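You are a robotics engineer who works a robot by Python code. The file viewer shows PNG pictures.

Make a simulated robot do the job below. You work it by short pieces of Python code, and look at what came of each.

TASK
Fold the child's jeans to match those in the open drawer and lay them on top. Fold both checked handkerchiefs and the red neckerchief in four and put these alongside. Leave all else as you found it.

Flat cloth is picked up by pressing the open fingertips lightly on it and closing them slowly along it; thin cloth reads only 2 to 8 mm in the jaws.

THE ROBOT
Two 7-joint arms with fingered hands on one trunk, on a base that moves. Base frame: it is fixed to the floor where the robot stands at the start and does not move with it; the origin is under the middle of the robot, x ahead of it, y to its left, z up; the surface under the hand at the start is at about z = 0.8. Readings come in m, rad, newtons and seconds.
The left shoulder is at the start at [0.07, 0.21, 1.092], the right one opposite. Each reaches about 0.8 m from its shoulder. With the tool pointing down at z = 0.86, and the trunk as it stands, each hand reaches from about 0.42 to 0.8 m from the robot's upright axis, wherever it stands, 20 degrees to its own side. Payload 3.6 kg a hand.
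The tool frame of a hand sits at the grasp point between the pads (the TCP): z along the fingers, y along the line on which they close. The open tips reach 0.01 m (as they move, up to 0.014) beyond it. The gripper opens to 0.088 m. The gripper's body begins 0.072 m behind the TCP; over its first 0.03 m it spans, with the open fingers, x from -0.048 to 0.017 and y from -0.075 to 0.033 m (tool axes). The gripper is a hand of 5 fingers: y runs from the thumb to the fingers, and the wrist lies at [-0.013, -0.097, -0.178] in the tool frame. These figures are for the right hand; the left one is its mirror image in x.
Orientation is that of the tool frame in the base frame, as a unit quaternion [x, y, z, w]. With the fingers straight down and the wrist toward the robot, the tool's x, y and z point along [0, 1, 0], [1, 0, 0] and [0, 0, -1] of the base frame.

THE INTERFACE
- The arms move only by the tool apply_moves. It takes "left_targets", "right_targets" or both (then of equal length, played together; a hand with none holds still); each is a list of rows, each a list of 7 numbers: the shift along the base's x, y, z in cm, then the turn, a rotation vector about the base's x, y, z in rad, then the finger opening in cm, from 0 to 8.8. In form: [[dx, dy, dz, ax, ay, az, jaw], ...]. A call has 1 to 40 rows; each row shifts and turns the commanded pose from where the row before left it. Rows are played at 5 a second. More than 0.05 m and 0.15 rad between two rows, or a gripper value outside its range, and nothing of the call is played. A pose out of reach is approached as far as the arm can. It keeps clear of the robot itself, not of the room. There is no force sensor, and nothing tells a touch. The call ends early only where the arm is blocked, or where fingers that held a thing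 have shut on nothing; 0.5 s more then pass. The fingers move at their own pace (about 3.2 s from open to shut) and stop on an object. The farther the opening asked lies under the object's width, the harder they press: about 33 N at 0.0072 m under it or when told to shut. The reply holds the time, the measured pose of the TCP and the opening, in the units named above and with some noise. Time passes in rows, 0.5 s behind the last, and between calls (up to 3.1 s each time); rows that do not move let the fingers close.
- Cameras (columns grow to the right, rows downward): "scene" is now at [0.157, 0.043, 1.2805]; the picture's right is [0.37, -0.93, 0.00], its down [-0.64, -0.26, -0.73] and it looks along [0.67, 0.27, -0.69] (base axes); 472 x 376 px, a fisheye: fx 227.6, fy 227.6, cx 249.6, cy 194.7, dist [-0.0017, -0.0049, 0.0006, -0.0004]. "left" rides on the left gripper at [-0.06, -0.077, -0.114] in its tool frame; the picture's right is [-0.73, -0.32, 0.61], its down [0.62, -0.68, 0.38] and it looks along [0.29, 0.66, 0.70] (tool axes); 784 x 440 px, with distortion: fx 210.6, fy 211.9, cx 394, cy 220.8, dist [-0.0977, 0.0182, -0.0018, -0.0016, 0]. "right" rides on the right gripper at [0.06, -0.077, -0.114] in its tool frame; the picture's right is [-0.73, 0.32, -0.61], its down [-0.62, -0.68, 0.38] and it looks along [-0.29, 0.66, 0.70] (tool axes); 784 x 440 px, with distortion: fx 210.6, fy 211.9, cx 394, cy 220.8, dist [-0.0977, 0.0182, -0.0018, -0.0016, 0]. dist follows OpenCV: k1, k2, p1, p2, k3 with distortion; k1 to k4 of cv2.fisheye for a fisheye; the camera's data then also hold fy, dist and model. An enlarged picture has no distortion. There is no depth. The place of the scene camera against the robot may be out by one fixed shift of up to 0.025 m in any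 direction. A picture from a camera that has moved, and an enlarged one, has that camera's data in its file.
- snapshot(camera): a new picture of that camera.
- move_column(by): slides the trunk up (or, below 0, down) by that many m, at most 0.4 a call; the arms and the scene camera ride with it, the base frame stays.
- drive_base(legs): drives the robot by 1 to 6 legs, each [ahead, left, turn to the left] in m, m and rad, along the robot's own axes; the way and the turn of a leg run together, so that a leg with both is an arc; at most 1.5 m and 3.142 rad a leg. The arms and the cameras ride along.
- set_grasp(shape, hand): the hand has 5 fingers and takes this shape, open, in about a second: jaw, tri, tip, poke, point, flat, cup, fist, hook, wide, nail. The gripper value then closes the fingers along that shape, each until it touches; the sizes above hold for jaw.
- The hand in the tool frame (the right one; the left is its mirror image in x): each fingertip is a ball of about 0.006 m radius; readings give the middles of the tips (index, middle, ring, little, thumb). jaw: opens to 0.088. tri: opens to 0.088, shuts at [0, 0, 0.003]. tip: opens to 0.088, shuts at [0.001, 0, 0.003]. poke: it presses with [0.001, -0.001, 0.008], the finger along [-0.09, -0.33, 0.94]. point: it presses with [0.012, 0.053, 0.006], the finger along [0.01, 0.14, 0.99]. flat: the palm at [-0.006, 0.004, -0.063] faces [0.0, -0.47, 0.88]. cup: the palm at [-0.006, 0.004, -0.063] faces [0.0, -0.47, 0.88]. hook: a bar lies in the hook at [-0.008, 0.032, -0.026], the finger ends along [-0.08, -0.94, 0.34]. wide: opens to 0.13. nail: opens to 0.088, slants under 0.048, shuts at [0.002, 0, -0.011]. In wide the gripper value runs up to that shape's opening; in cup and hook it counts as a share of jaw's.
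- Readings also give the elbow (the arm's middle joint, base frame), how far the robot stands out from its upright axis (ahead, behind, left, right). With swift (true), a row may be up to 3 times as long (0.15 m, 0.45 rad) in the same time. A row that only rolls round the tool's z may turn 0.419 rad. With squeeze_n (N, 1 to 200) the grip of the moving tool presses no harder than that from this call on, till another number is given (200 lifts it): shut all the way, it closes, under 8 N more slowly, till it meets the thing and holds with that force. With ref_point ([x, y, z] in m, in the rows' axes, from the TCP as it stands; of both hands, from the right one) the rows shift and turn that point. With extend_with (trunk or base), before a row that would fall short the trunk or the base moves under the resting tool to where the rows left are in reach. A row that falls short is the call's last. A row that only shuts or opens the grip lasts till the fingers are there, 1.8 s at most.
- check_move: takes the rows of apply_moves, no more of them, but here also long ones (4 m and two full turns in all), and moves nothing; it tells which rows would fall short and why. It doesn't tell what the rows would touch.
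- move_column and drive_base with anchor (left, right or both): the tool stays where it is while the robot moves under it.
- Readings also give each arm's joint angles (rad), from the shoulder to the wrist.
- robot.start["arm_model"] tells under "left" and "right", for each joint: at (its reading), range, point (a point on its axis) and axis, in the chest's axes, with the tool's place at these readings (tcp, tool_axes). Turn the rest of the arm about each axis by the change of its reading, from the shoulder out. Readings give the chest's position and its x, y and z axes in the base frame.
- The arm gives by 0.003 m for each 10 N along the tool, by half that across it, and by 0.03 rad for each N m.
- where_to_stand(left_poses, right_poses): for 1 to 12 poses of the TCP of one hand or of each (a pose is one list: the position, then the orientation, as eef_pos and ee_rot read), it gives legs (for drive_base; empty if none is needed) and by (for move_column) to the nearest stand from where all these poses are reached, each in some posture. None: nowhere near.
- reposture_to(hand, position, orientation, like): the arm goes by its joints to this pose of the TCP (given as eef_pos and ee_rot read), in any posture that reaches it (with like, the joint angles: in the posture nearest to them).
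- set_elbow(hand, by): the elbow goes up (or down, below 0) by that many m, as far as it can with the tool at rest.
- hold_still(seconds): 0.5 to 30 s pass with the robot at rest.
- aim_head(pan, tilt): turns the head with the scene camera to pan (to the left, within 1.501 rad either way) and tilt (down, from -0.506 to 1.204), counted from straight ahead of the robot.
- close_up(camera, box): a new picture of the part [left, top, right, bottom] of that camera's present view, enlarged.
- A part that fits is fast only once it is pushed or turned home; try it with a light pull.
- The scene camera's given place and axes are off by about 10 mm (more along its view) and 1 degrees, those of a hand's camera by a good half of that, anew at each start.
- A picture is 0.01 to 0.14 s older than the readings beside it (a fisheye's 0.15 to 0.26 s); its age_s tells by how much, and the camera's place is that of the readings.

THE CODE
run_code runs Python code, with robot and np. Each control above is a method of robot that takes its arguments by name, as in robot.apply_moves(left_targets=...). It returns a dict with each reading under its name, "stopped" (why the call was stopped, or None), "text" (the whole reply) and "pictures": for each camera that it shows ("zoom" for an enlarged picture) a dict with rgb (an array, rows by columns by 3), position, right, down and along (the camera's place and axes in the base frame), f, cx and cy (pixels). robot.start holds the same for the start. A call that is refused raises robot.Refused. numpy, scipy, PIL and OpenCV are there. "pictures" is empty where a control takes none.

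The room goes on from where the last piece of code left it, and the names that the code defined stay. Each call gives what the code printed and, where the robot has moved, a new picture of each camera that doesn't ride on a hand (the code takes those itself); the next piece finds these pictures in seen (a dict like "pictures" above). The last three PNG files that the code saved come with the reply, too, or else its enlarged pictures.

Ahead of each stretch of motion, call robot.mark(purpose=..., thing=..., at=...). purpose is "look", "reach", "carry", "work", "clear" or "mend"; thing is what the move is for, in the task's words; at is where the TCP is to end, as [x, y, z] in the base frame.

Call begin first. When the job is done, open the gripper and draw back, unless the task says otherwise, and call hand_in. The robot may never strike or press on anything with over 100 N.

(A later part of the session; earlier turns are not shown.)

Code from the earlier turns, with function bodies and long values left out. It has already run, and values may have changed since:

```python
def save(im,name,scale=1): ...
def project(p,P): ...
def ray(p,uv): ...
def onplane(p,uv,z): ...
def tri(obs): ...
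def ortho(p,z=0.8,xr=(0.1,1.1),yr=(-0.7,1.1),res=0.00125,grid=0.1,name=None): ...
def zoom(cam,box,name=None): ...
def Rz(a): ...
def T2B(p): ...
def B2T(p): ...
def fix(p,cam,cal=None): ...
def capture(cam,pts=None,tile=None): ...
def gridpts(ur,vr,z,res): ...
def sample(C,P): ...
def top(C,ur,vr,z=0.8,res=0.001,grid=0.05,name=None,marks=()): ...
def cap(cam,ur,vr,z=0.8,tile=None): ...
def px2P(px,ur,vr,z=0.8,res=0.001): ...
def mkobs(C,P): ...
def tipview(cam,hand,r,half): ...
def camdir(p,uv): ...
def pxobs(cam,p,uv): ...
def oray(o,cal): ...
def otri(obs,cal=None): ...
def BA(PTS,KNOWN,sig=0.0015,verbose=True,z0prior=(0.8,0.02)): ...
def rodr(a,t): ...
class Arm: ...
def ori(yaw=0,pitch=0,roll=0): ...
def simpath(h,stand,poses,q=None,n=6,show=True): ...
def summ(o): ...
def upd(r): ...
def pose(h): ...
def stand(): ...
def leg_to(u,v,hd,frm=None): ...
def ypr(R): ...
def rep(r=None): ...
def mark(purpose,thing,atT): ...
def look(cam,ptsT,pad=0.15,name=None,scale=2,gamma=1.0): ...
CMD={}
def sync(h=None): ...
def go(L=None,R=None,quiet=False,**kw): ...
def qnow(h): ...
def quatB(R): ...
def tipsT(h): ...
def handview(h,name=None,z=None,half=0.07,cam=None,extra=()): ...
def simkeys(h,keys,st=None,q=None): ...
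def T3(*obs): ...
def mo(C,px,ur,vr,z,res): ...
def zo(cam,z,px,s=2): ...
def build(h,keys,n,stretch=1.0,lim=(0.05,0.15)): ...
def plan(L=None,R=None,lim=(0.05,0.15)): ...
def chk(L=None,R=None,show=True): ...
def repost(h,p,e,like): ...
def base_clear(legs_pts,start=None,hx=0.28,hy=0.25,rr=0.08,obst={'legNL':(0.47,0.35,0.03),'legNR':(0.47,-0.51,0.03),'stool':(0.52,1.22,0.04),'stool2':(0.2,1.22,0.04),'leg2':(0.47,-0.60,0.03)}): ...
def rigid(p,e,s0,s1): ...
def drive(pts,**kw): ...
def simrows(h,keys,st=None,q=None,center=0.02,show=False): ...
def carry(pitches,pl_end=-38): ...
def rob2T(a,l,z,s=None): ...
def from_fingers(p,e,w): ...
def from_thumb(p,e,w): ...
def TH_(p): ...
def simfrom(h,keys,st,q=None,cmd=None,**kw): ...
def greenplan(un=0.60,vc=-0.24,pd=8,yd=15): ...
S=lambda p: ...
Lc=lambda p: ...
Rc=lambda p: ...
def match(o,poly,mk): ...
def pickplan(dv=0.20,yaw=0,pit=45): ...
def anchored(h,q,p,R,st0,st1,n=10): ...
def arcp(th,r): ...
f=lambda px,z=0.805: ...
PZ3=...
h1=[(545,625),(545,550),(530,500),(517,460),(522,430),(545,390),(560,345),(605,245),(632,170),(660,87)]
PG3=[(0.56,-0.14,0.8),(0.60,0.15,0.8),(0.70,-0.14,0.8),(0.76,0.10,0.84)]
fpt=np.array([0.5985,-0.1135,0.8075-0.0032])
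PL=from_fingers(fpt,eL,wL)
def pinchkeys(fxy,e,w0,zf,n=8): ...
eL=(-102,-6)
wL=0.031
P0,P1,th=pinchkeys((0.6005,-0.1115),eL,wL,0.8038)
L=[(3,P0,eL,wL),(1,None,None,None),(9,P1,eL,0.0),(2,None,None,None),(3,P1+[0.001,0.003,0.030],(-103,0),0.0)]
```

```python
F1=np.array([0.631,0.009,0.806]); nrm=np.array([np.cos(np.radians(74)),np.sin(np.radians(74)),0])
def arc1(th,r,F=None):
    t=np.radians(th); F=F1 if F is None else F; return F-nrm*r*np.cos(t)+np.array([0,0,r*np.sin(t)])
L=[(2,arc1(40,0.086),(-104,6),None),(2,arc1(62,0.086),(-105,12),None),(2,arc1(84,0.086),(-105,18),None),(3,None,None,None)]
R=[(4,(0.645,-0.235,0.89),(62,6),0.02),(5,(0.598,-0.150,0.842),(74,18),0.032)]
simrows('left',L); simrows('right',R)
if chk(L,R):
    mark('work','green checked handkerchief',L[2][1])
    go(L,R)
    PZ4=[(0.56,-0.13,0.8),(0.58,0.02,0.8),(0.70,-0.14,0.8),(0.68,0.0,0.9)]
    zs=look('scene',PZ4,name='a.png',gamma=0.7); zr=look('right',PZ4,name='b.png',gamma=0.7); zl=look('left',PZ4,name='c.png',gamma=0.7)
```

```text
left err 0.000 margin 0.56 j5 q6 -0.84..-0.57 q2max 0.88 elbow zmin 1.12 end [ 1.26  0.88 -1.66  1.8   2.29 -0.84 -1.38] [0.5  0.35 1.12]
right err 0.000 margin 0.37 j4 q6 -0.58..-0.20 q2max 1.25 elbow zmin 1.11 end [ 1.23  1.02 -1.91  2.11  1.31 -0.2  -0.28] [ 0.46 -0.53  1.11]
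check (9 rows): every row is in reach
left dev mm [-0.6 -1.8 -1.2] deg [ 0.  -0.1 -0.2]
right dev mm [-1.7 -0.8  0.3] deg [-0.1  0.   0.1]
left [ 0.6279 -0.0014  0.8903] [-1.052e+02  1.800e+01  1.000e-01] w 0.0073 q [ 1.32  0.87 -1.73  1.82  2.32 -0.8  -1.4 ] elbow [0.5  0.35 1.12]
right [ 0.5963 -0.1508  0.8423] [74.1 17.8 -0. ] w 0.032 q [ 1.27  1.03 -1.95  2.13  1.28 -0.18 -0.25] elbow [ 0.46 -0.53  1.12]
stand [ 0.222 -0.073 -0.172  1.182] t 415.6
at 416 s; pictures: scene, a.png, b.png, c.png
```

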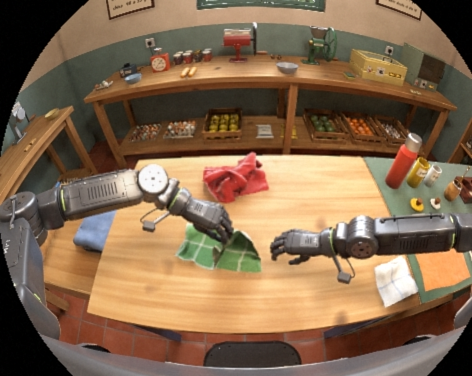

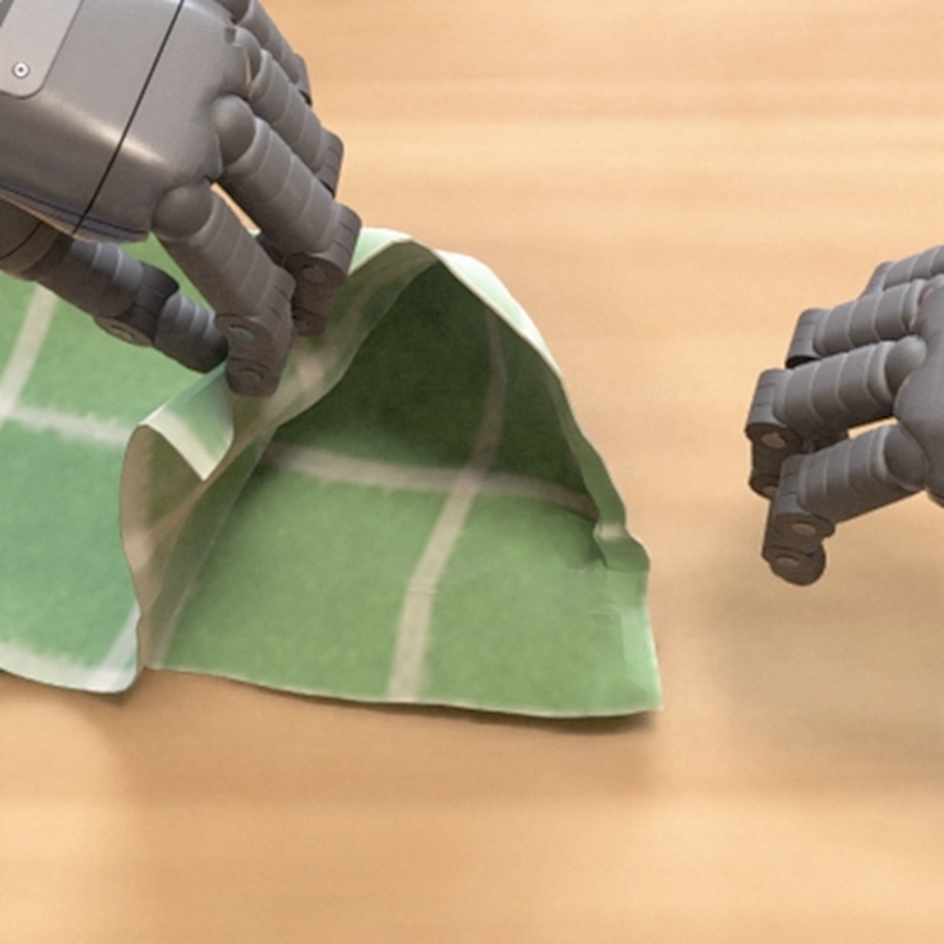

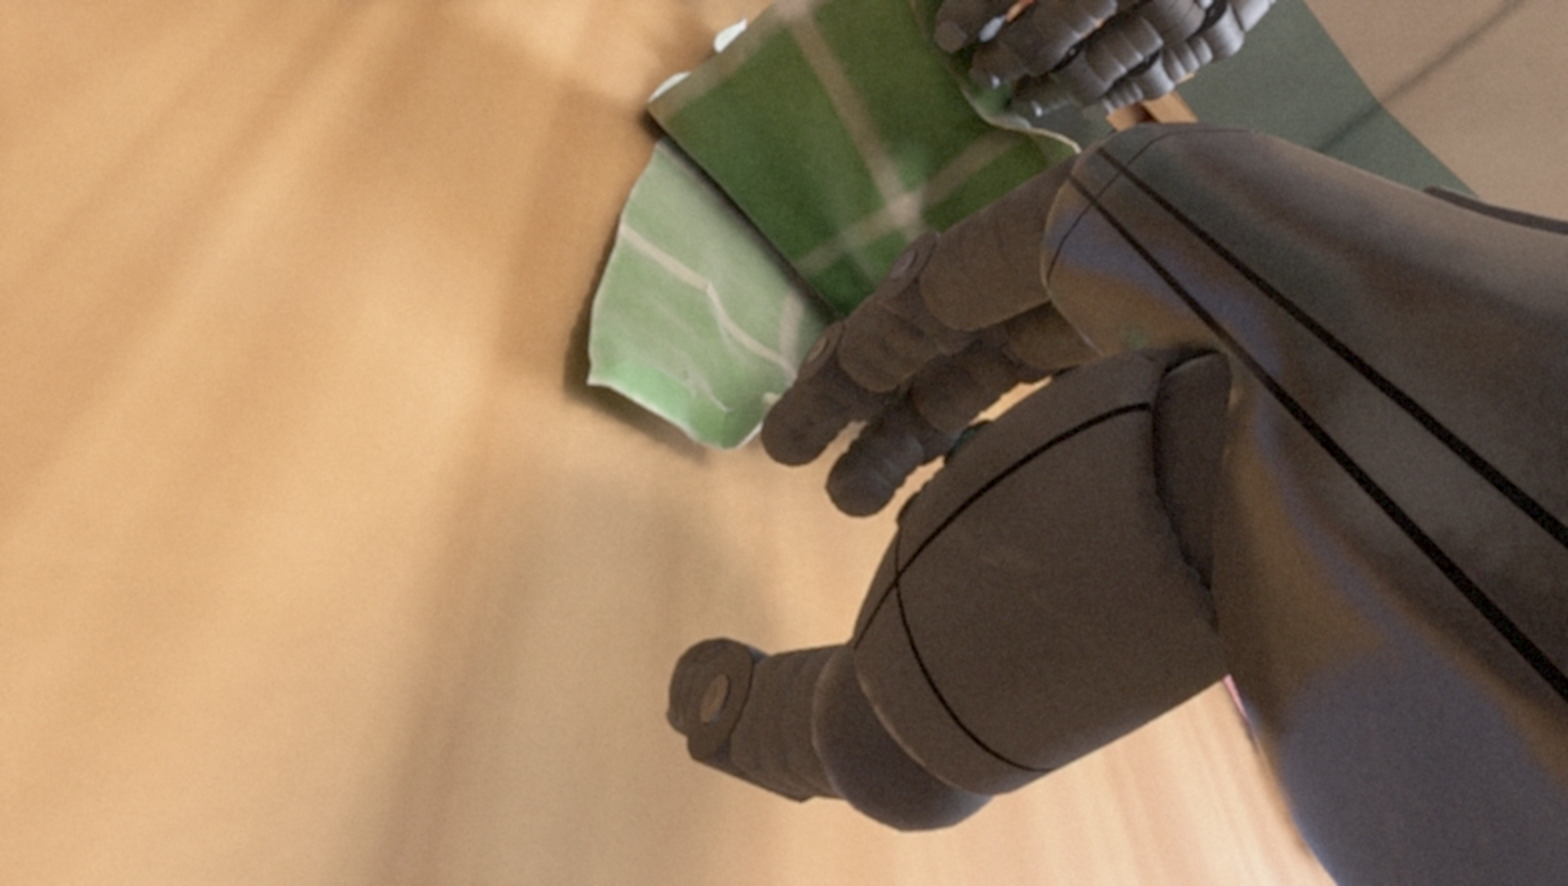

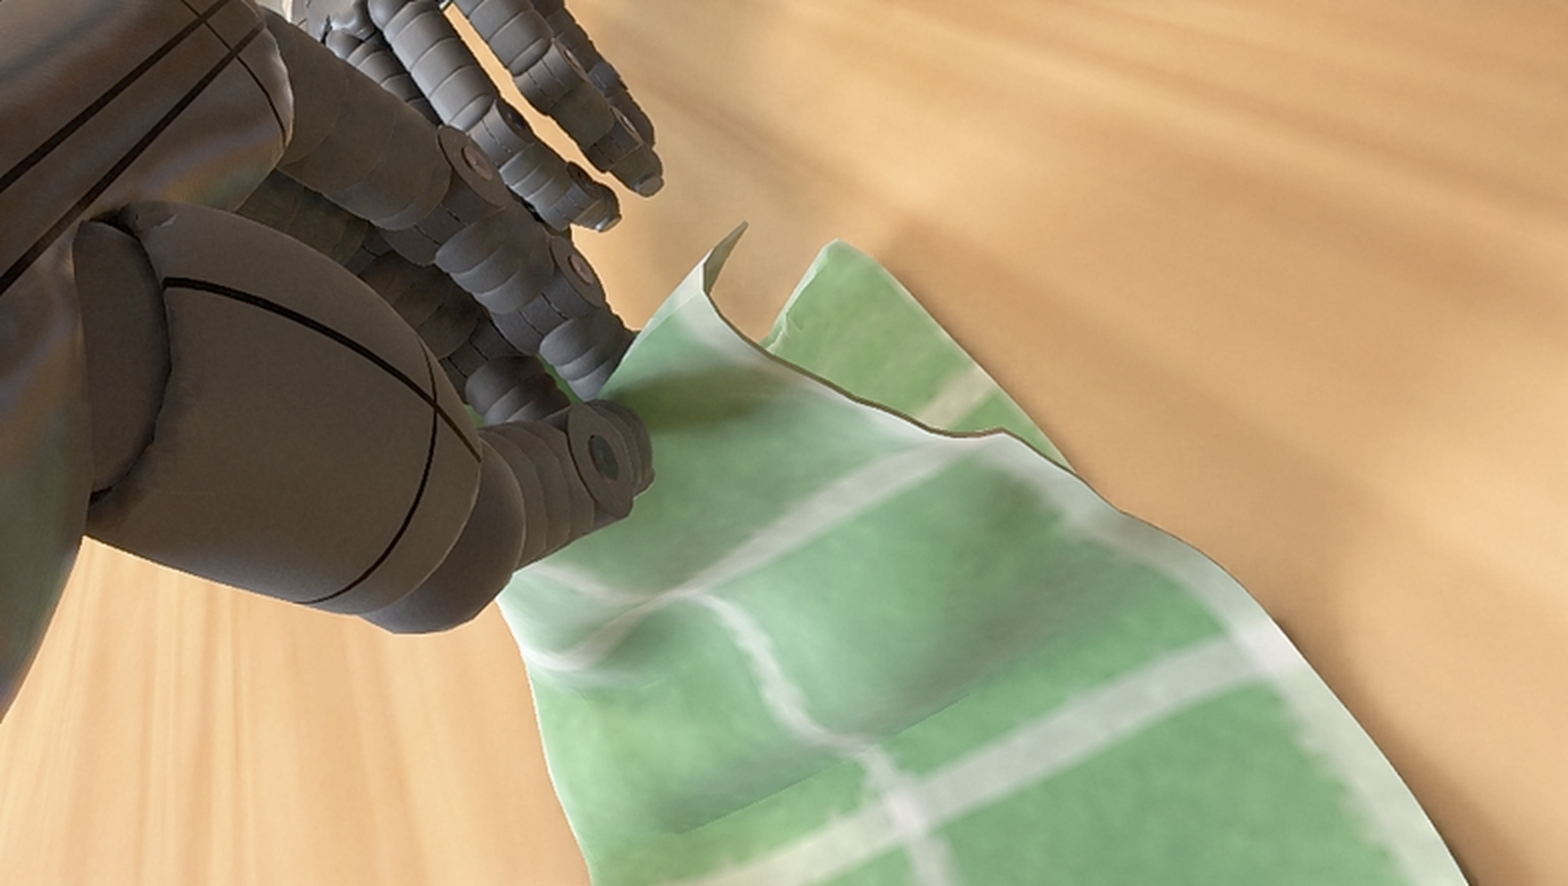

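```python
print('1st corner',T3(S((662,710)),Rc((588,382))))
h1=[(662,710),(652,640),(648,570),(645,545),(625,530),(622,495),(600,460),(580,430),(565,385)]
for p in [(640,405),(680,428),(705,445),(730,448),(755,432),(770,402)]: print(p,match(Rc(p),h1,S))
print('2nd corner',T3(S((205,480)),Lc((745,222))))
PG3=[(0.56,-0.14,0.8),(0.60,0.15,0.8),(0.70,-0.14,0.8),(0.76,0.10,0.84)]
C=cap('scene',(0.52,0.80),(-0.17,0.17)); top(C,(0.52,0.80),(-0.17,0.17),z=0.805,res=0.0003,grid=0.02,name='a.png')
```

```text
1st corner (array([ 0.578, -0.098,  0.809]), array([0.9, 0.9]))
(640, 405) (array([ 0.589, -0.097,  0.809]), array([0.2, 0.2]))
(680, 428) (array([ 0.599, -0.097,  0.808]), array([0.2, 0.2]))
(705, 445) (array([ 0.607, -0.096,  0.807]), array([0.3, 0.3]))
(730, 448) (array([ 0.611, -0.096,  0.809]), array([0.2, 0.2]))
(755, 432) (array([ 0.613, -0.096,  0.816]), array([0., 0.]))
(770, 402) (array([ 0.61 , -0.095,  0.824]), array([0.1, 0.1]))
2nd corner (array([ 0.594, -0.001,  0.895]), array([0.1, 0.1]))
at 416 s; pictures: a.png
```

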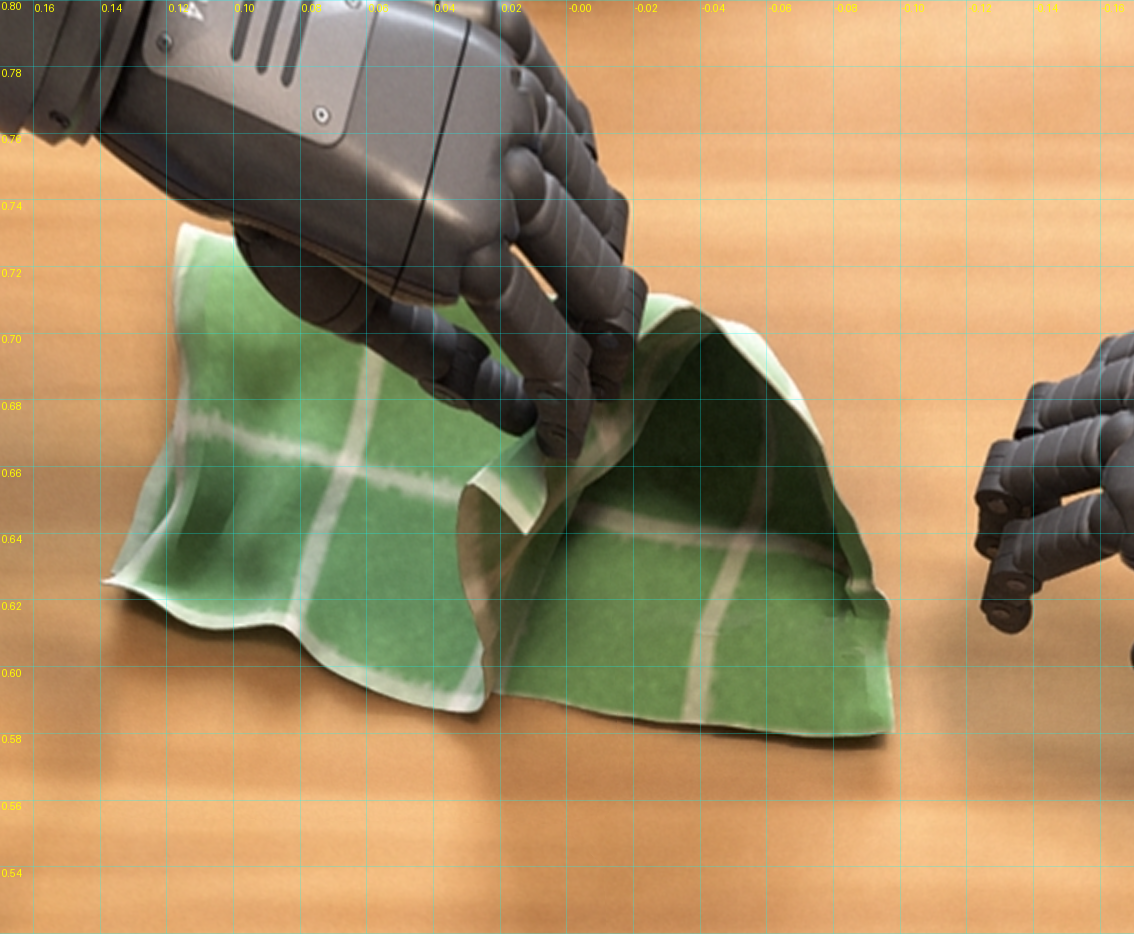

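```python
eR=(84,3); wR=0.025
fR=np.array([0.5955,-0.0715,0.8068])
P0=from_fingers(fR,eR,wR); P1=from_fingers(fR+[0,0,-0.0008],eR,0.0)
print(P0,P1,P0+ori(*eR)@np.array([0,-wR/2-0.006,0.002]))
R=[(3,P0+[-0.002,-0.012,0.032],(82,8),wR),(3,P0,eR,wR),(1,None,None,None),(7,P1,eR,0.0),(2,None,None,None),(3,P1+[0.001,0.001,0.022],(82,3),0.0)]
simrows('right',R)
if chk(None,R):
    mark('reach','green checked handkerchief',P1)
    go(None,R,squeeze_n=6)
    zs=look('scene',PZ4,name='a.png',gamma=0.7); zr=look('right',PZ4,name='b.png',gamma=0.7); zl=look('left',PZ4,name='c.png',gamma=0.7)
```

```text
[ 0.59355137 -0.09004     0.8090274 ] [ 0.59485618 -0.07762551  0.8088816 ] [ 0.59163118 -0.10830934  0.80606193]
right err 0.000 margin 0.41 j4 q6 -0.63..-0.28 q2max 0.95 elbow zmin 1.08 end [ 1.21  0.68 -1.77  2.02  1.13 -0.63 -0.01] [ 0.53 -0.46  1.09]
check (19 rows): every row is in reach
right dev mm [-1.9 -0.5 -0.2] deg [0.  0.2 0.2]
TEXT clock: 420.4
left_eef_pos: [0.5945, 0.2025, 0.8902]
left_ee_rot: [0.987, 0.033, 0.006, 0.156]
left_width: 0.0073
left_shape: jaw
left_fingertips: [[-0.0043, 0.0087, 0.0034], [0.0091, 0.008, 0.0018], [0.0226, 0.0045, 0.0005], [0.0343, 0.0063, -0.0094], [0.0006, -0.0029, -0.0003]]
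left_joint angles: [1.318, 0.874, -1.73, 1.819, 2.318, -0.803, -1.395]
left_elbow: [0.36, 0.498, 1.123]
right_eef_pos: [0.5869, 0.1195, 0.8307]
right_ee_rot: [-0.097, 0.995, 0.026, -0.004]
right_width: 0.0
right_shape: jaw
right_fingertips: [[0.0045, 0.0043, 0.0039], [-0.0091, -0.0003, 0.0043], [-0.0227, -0.0026, -0.0002], [-0.036, -0.0003, -0.0107], [-0.0003, -0.0028, 0.0027]]
right_joint angles: [1.288, 0.679, -1.866, 2.04, 1.119, -0.567, 0.04]
right_elbow: [0.651, -0.257, 1.103]
right joints allow a turn about the tool's z of: [1.047, -1.92]
trunk travel left (down, up): [-0.718, 0.222]
robot x, y, heading: [0.2339, 0.0024, 0.327]
stands out: [0.51, 0.27, 0.5, 0.45]
chest position: [0.2346, 0.0047, 1.1823]
chest axes: [[0.9471, 0.321, -0.0028], [-0.321, 0.9471, -0.0003], [0.0026, 0.0012, 1.0]]
head pan, tilt: [0.002, 0.85]
stopped in row 19 (right hand): the held thing left the tool; the commanded pose is now the measured one
STOPPED stopped in row 19 (right hand): the held thing left the tool; the commanded pose is now the measured one
left [ 0.628  -0.0011  0.8902] [-1.051e+02  1.800e+01  1.000e-01] w 0.0073 q [ 1.32  0.87 -1.73  1.82  2.32 -0.8  -1.4 ] elbow [0.5  0.35 1.12]
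right [ 0.594  -0.0771  0.8307] [82.2  3.   0.2] w 0.0 q [ 1.29  0.68 -1.87  2.04  1.12 -0.57  0.04] elbow [ 0.53 -0.45  1.1 ]
stand [ 0.222 -0.074 -0.172  1.182] t 420.4
at 424 s; pictures: scene, a.png, b.png, c.png
```

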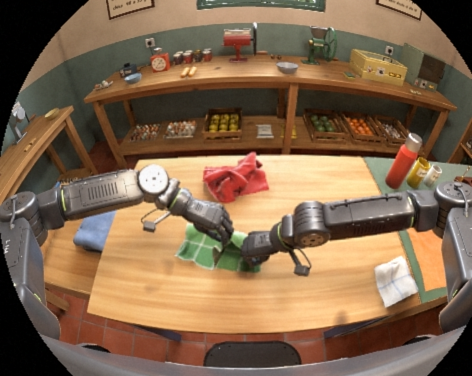

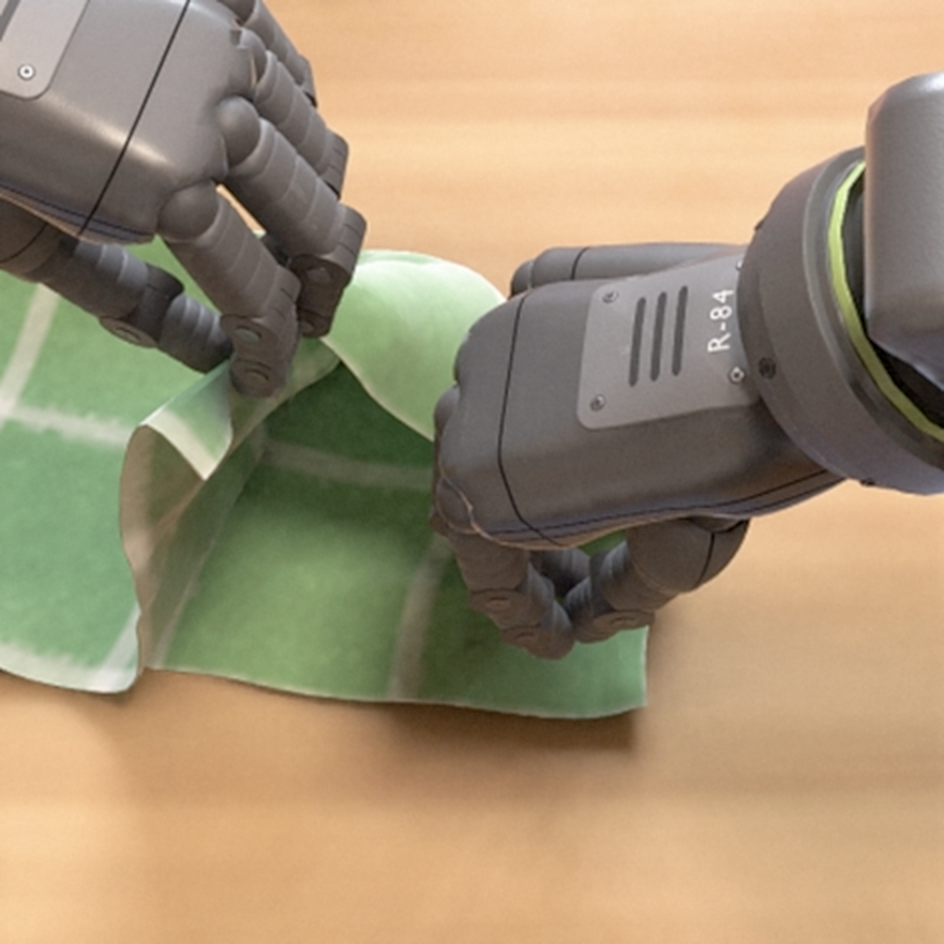

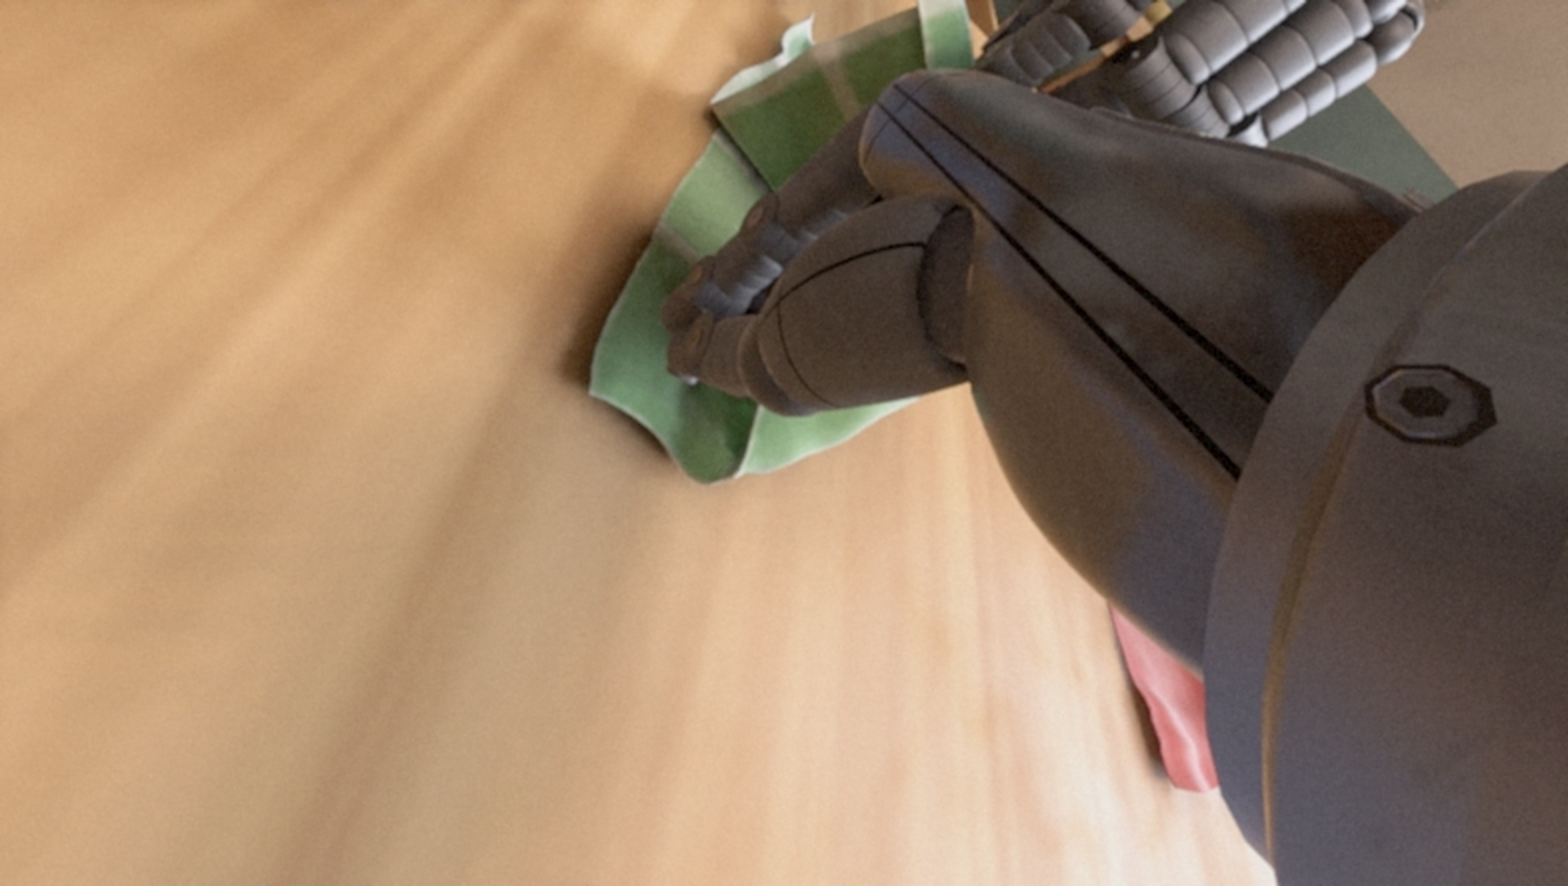

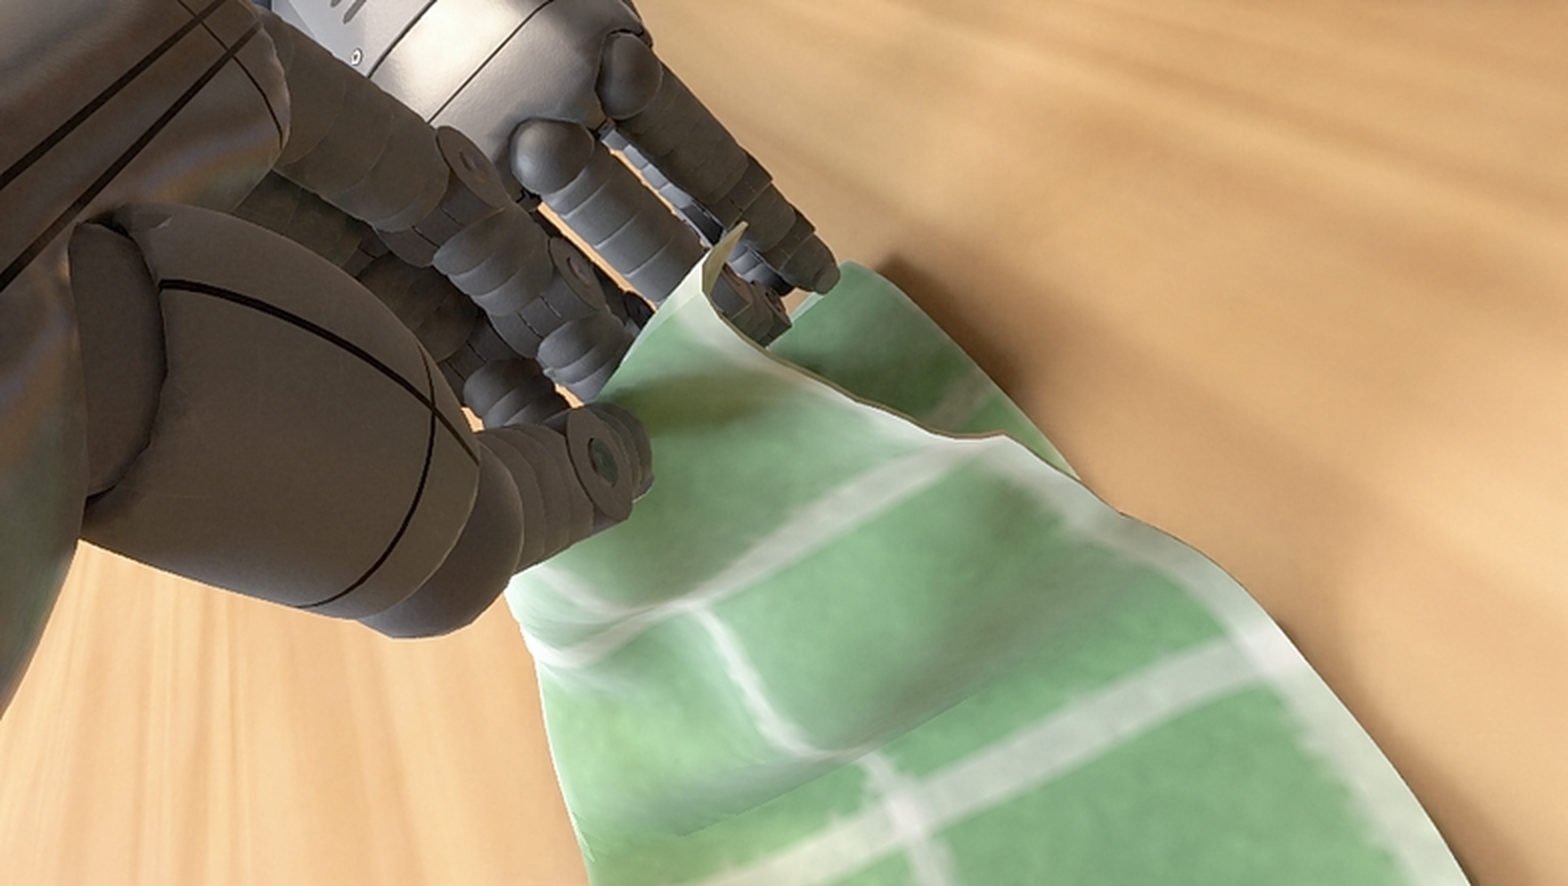

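```python
sync()
print(CMD['right'][0],CMD['left'][0],CMD['left'][2],CMD['right'][2])
print('1st corner',T3(S((645,708)),Rc((591,393)),Lc((845,262))))
print('quarter near',T3(S((403,700)),Rc((655,232))))
hn=[(645,708),(600,716),(560,717),(500,710),(403,700),(300,690),(160,668)]
for p in [(594,360),(608,315),(635,270)]: print(p,match(Rc(p),hn,S))
h1=[(645,708),(645,660),(648,628)]
for p in [(620,410),(650,430),(675,460)]: print(p,match(Rc(p),h1,S))
PZ5=[(0.57,-0.11,0.8),(0.57,-0.05,0.8),(0.66,-0.11,0.8),(0.66,-0.05,0.85)]
z1=look('right',PZ5,name='a.png',gamma=0.6)
```

```text
[ 0.59395539 -0.07712879  0.8307    ] [ 0.62804089 -0.00107001  0.8902    ] 0.0 0.0
1st corner (array([ 0.58 , -0.094,  0.806]), array([0.2, 1.4, 1.3]))
quarter near (array([ 0.582, -0.038,  0.804]), array([1.3, 1.3]))
(594, 360) (array([ 0.578, -0.084,  0.804]), array([1., 1.]))
(608, 315) (array([ 0.57 , -0.083,  0.825]), array([0.9, 0.9]))
(635, 270) (array([ 0.561, -0.088,  0.853]), array([0., 0.]))
(620, 410) (array([ 0.588, -0.094,  0.806]), array([0.1, 0.1]))
(650, 430) (array([ 0.598, -0.095,  0.805]), array([0., 0.]))
(675, 460) (array([ 0.606, -0.097,  0.801]), array([3.8, 3.8]))
at 424 s; pictures: a.png
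```

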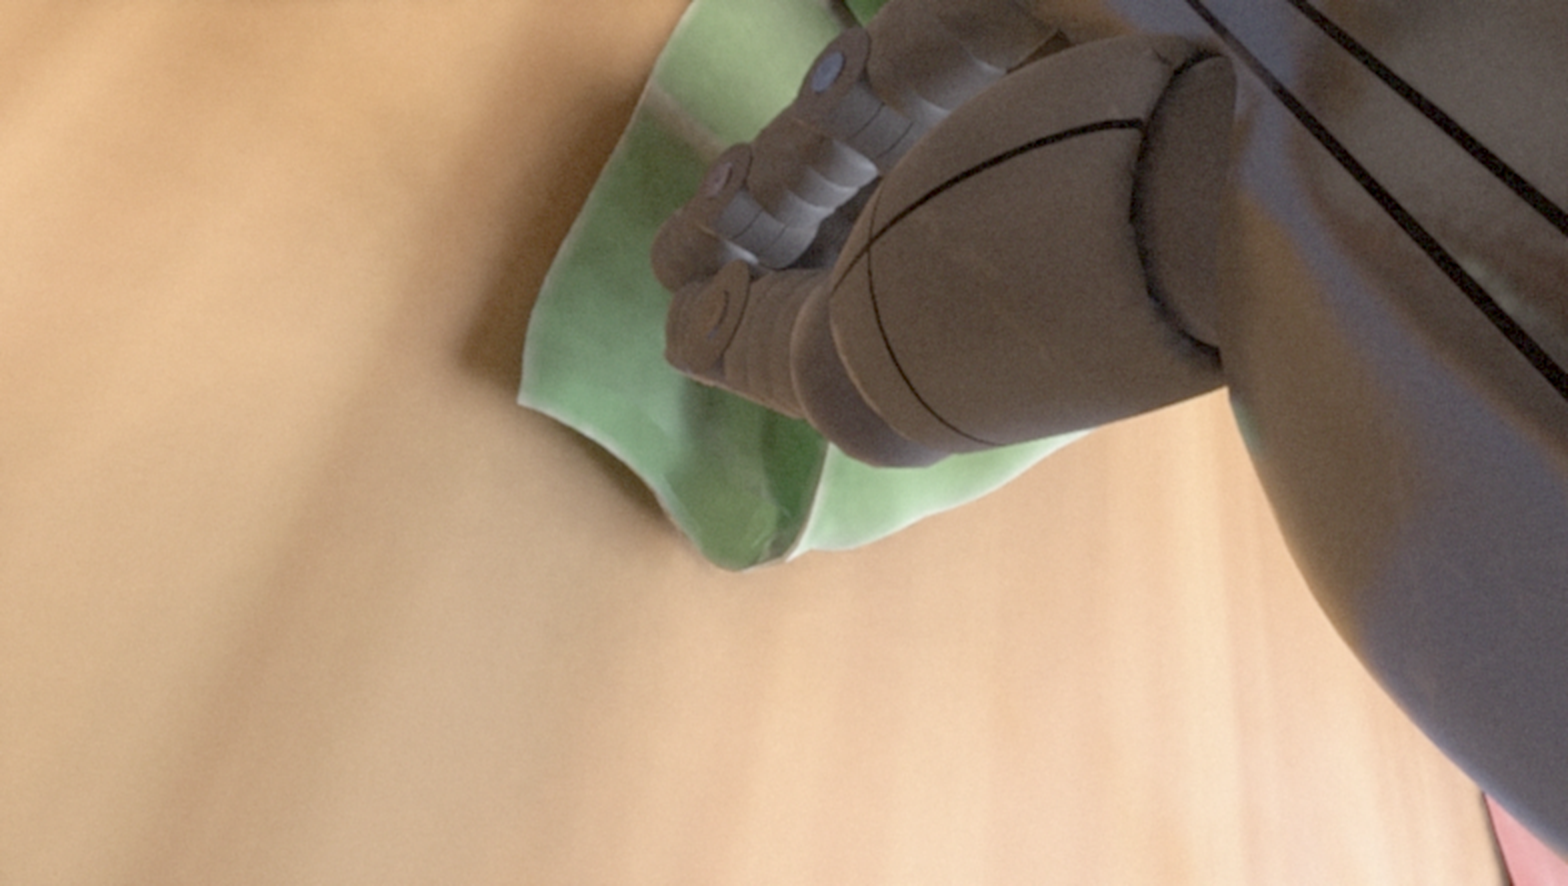

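```python
CMD['left'][2]=0.0
L=[(4,arc1(112,0.086),(-105,24),None),(2,None,None,None)]
R=[(6,(0.588,-0.094,0.834),(84,3),0.036)]
if chk(L,R):
    mark('mend','green checked handkerchief',R[0][1])
    go(L,R)
    PZ4=[(0.56,-0.12,0.8),(0.58,0.05,0.8),(0.70,-0.12,0.8),(0.68,0.04,0.9)]
    zs=look('scene',PZ4,name='a.png',gamma=0.7); zr=look('right',PZ5,name='b.png',gamma=0.7); zl=look('left',PZ4,name='c.png',gamma=0.7); print(tipsT('right'))
```

```text
check (6 rows): every row is in reach
left dev mm [-0.4  0.1  0.5] deg [-0.1  0.  -0.2]
right dev mm [-0.1 -0.6 -0.2] deg [ 0.1 -0.2 -0. ]
left [0.6395 0.04   0.8862] [-105.2   24.2    0. ] w 0.0073 q [ 1.2   0.95 -1.62  1.7   2.47 -0.96 -1.61] elbow [0.48 0.37 1.11]
right [ 0.5879 -0.0946  0.8338] [84.   3.1 -0.2] w 0.0364 q [ 1.31  0.74 -1.89  2.08  1.17 -0.55 -0.04] elbow [ 0.52 -0.47  1.11]
stand [ 0.222 -0.073 -0.172  1.182] t 426.4
[[ 0.58609776 -0.06960393  0.83130779]
 [ 0.60082569 -0.07102199  0.83247712]
 [ 0.61321685 -0.07356846  0.83486555]
 [ 0.62491534 -0.07280856  0.84633629]
 [ 0.58604957 -0.11949027  0.83025402]]
at 427 s; pictures: scene, a.png, b.png, c.png
```

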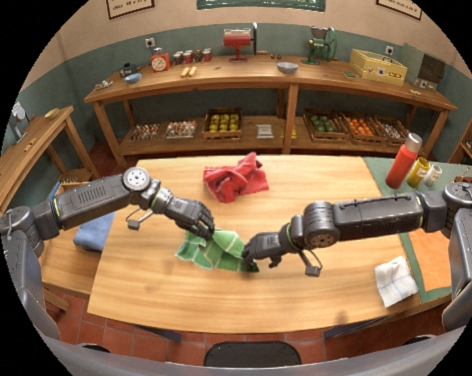

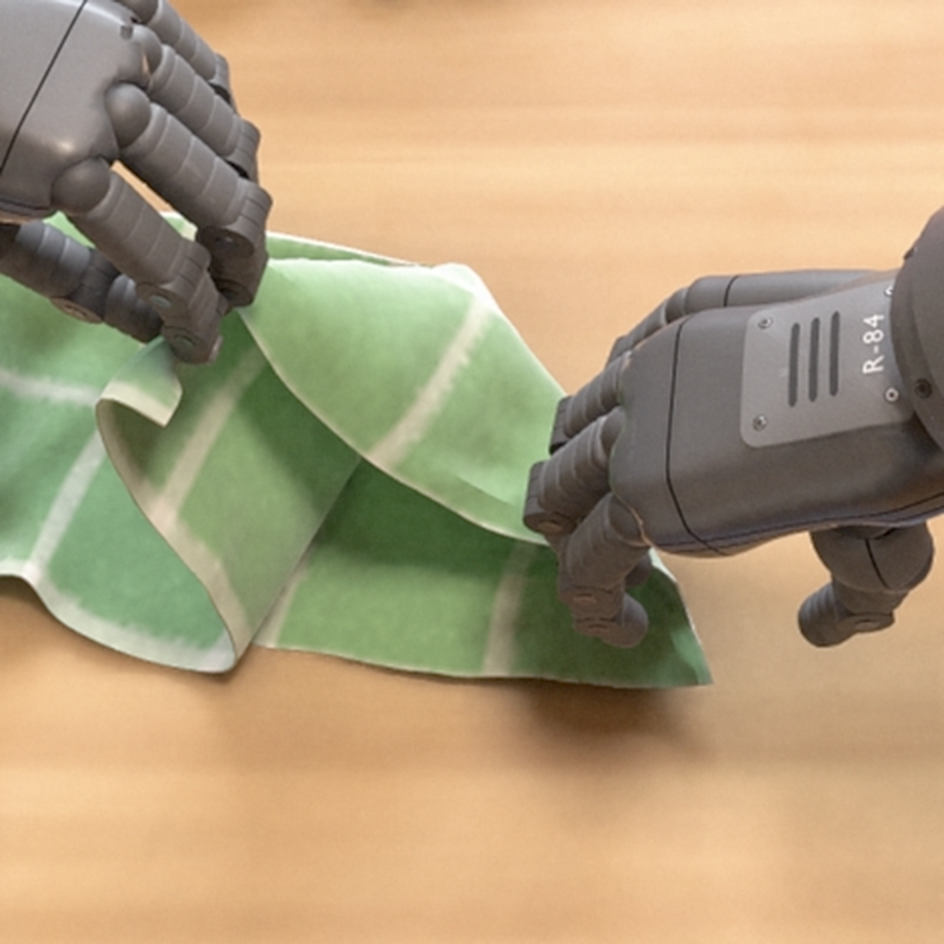

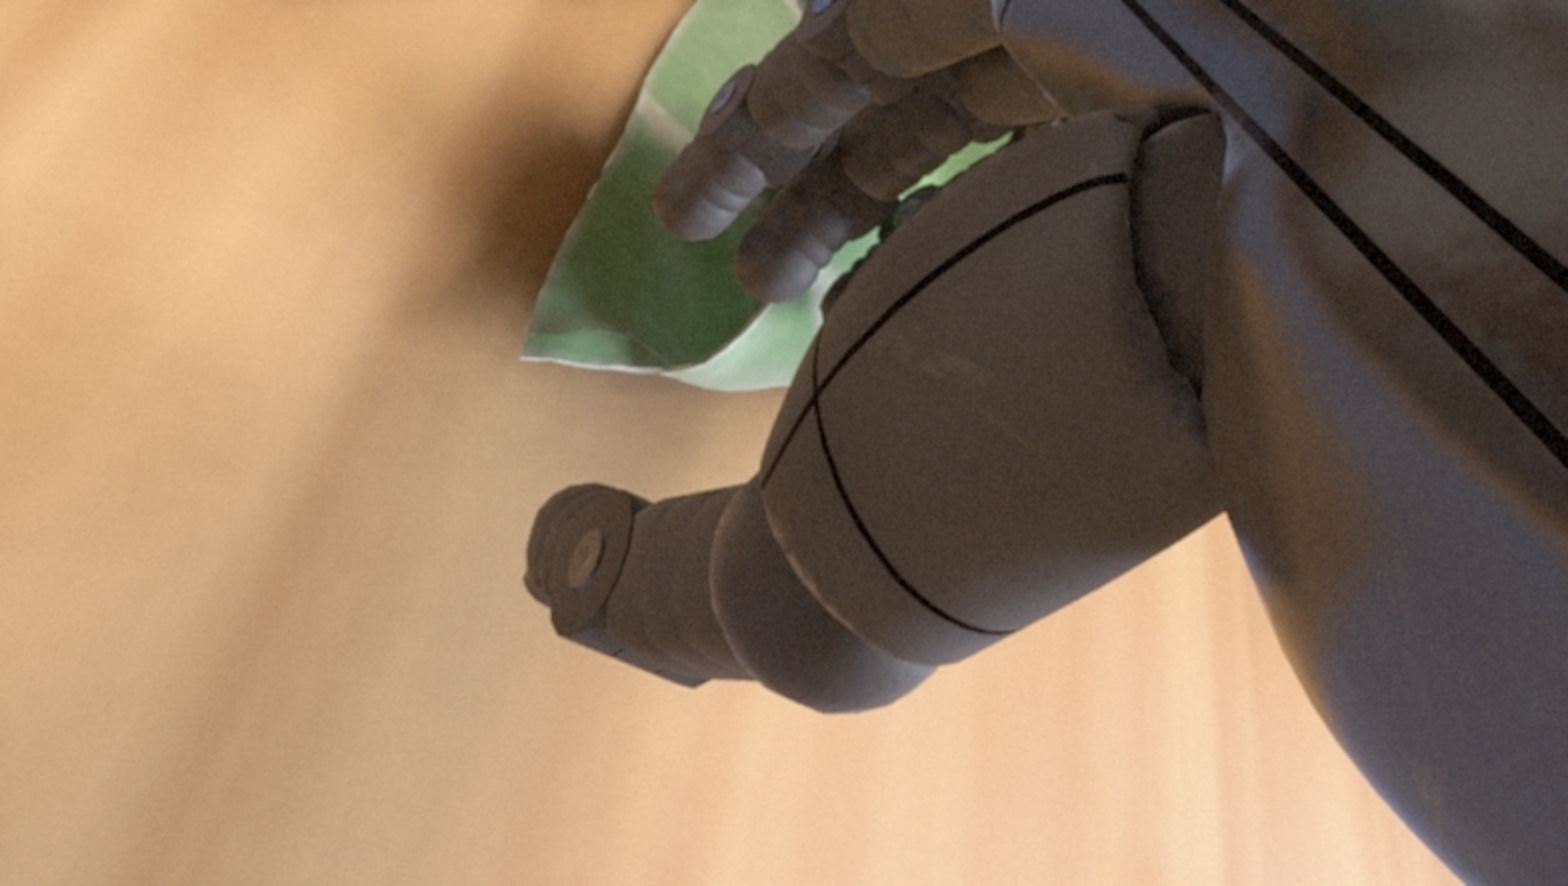

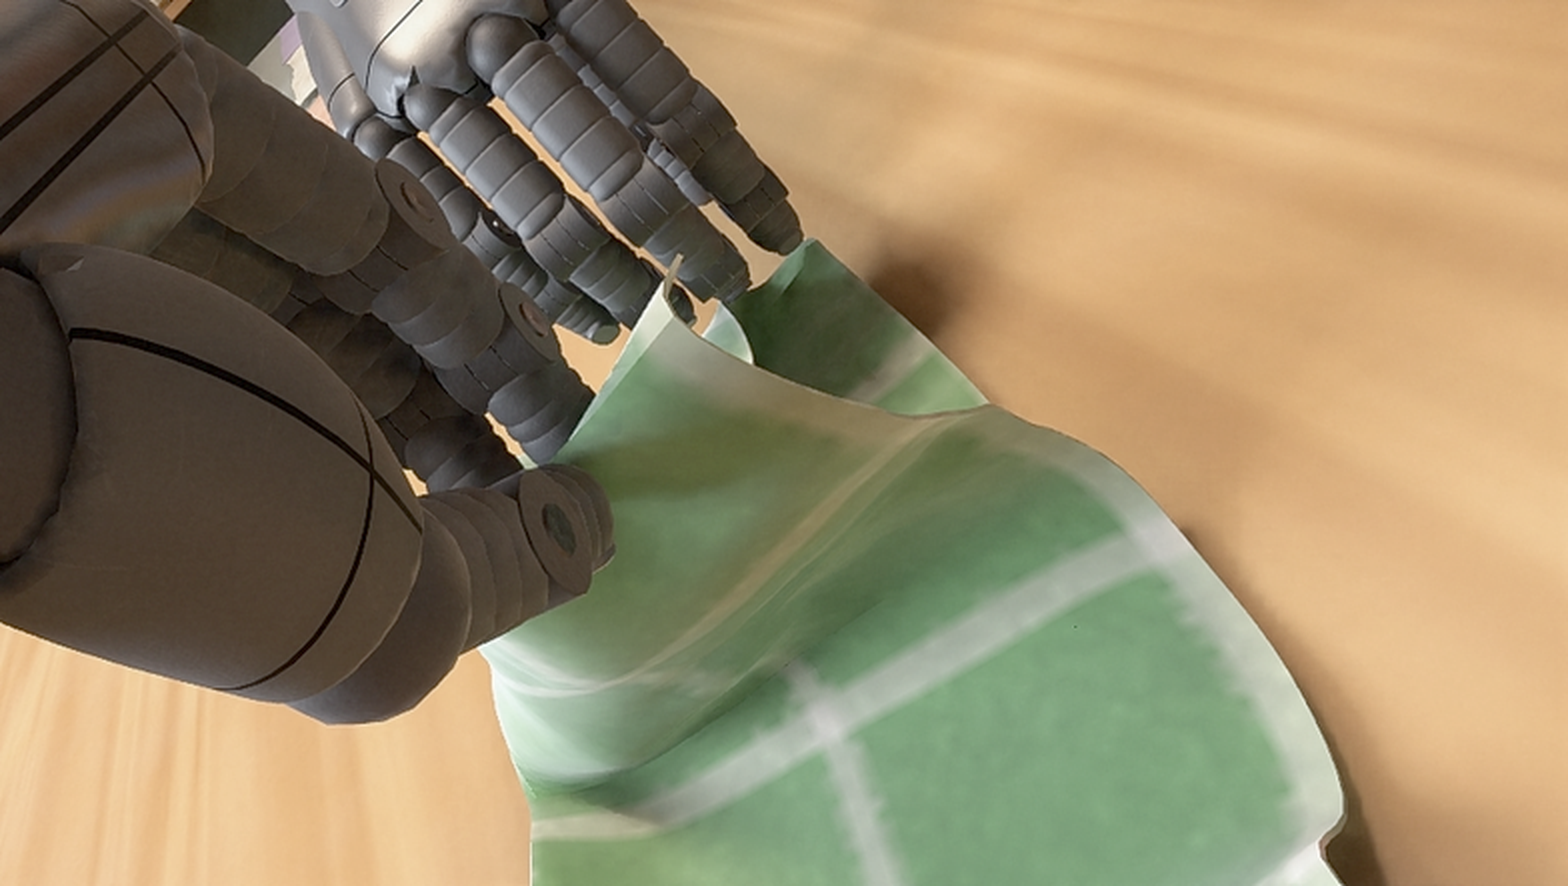

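```python
print('1st corner',T3(S((711,684)),Rc((522,358)),Lc((812,238))))
h1=[(711,684),(695,630),(680,590),(655,560),(600,545),(540,545),(470,520),(375,465),(300,390),(245,310)]
for p in [(570,361),(620,367),(660,372),(700,360),(740,325),(765,305)]: print(p,match(Rc(p),h1,S))
print('q near',T3(S((497,677)),Rc((642,97)),Lc((928,350))))
```

```text
1st corner (array([ 0.578, -0.092,  0.81 ]), array([0.7, 1.3, 0.6]))
(570, 361) (array([ 0.582, -0.091,  0.813]), array([0.2, 0.2]))
(620, 367) (array([ 0.588, -0.089,  0.815]), array([0.1, 0.1]))
(660, 372) (array([ 0.593, -0.087,  0.817]), array([0.1, 0.1]))
(700, 360) (array([ 0.596, -0.085,  0.822]), array([0.1, 0.1]))
(740, 325) (array([ 0.595, -0.084,  0.831]), array([0.1, 0.1]))
(765, 305) (array([ 0.595, -0.082,  0.835]), array([0.1, 0.1]))
q near (array([ 0.583, -0.037,  0.805]), array([1. , 2. , 1.6]))
at 427 s; pictures: none, as the robot has not moved
```

```python
R=[(2,(0.555,-0.089,0.832),(84,6),0.036),(2,(0.548,-0.087,0.8195),(84,9),0.036),(4,(0.591,-0.086,0.816),(84,10),0.036)]
L=[(4,None,None,None),(4,arc1(100,0.086),(-105,22),None)]
simrows('right',R)
if chk(L,R):
    mark('reach','green checked handkerchief',R[-1][1])
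    go(L,R)
    zs=look('scene',PZ4,name='a.png',gamma=0.7); zr=look('right',PZ5,name='b.png',gamma=0.7); zl=look('left',PZ4,name='c.png',gamma=0.7); print(tipsT('right'))
```

```text
right err 0.000 margin 0.35 j4 q6 -0.55..-0.37 q2max 0.78 elbow zmin 1.08 end [ 1.25  0.73 -1.92  2.    1.23 -0.37 -0.17] [ 0.52 -0.47  1.1 ]
check (8 rows): every row is in reach
left dev mm [-0.6 -0.6  0. ] deg [-0.   0.  -0.2]
right dev mm [ 0.1 -2.  -0.4] deg [-0.2  0.2  0. ]
left [0.6345 0.0227 0.8907] [-105.2   22.    -0. ] w 0.0073 q [ 1.23  0.93 -1.64  1.76  2.41 -0.9  -1.52] elbow [0.49 0.37 1.11]
right [ 0.5911 -0.088   0.8156] [84.   9.8  0.2] w 0.0364 q [ 1.3   0.74 -1.97  2.01  1.22 -0.34 -0.14] elbow [ 0.52 -0.47  1.1 ]
stand [ 0.222 -0.073 -0.172  1.182] t 428.7
[[ 0.58929289 -0.06287112  0.81605165]
 [ 0.60401617 -0.06440546  0.81712909]
 [ 0.61639763 -0.06720541  0.81927146]
 [ 0.62803182 -0.06778954  0.83081764]
 [ 0.58932144 -0.11228815  0.80914391]]
at 429 s; pictures: scene, a.png, b.png, c.png
```

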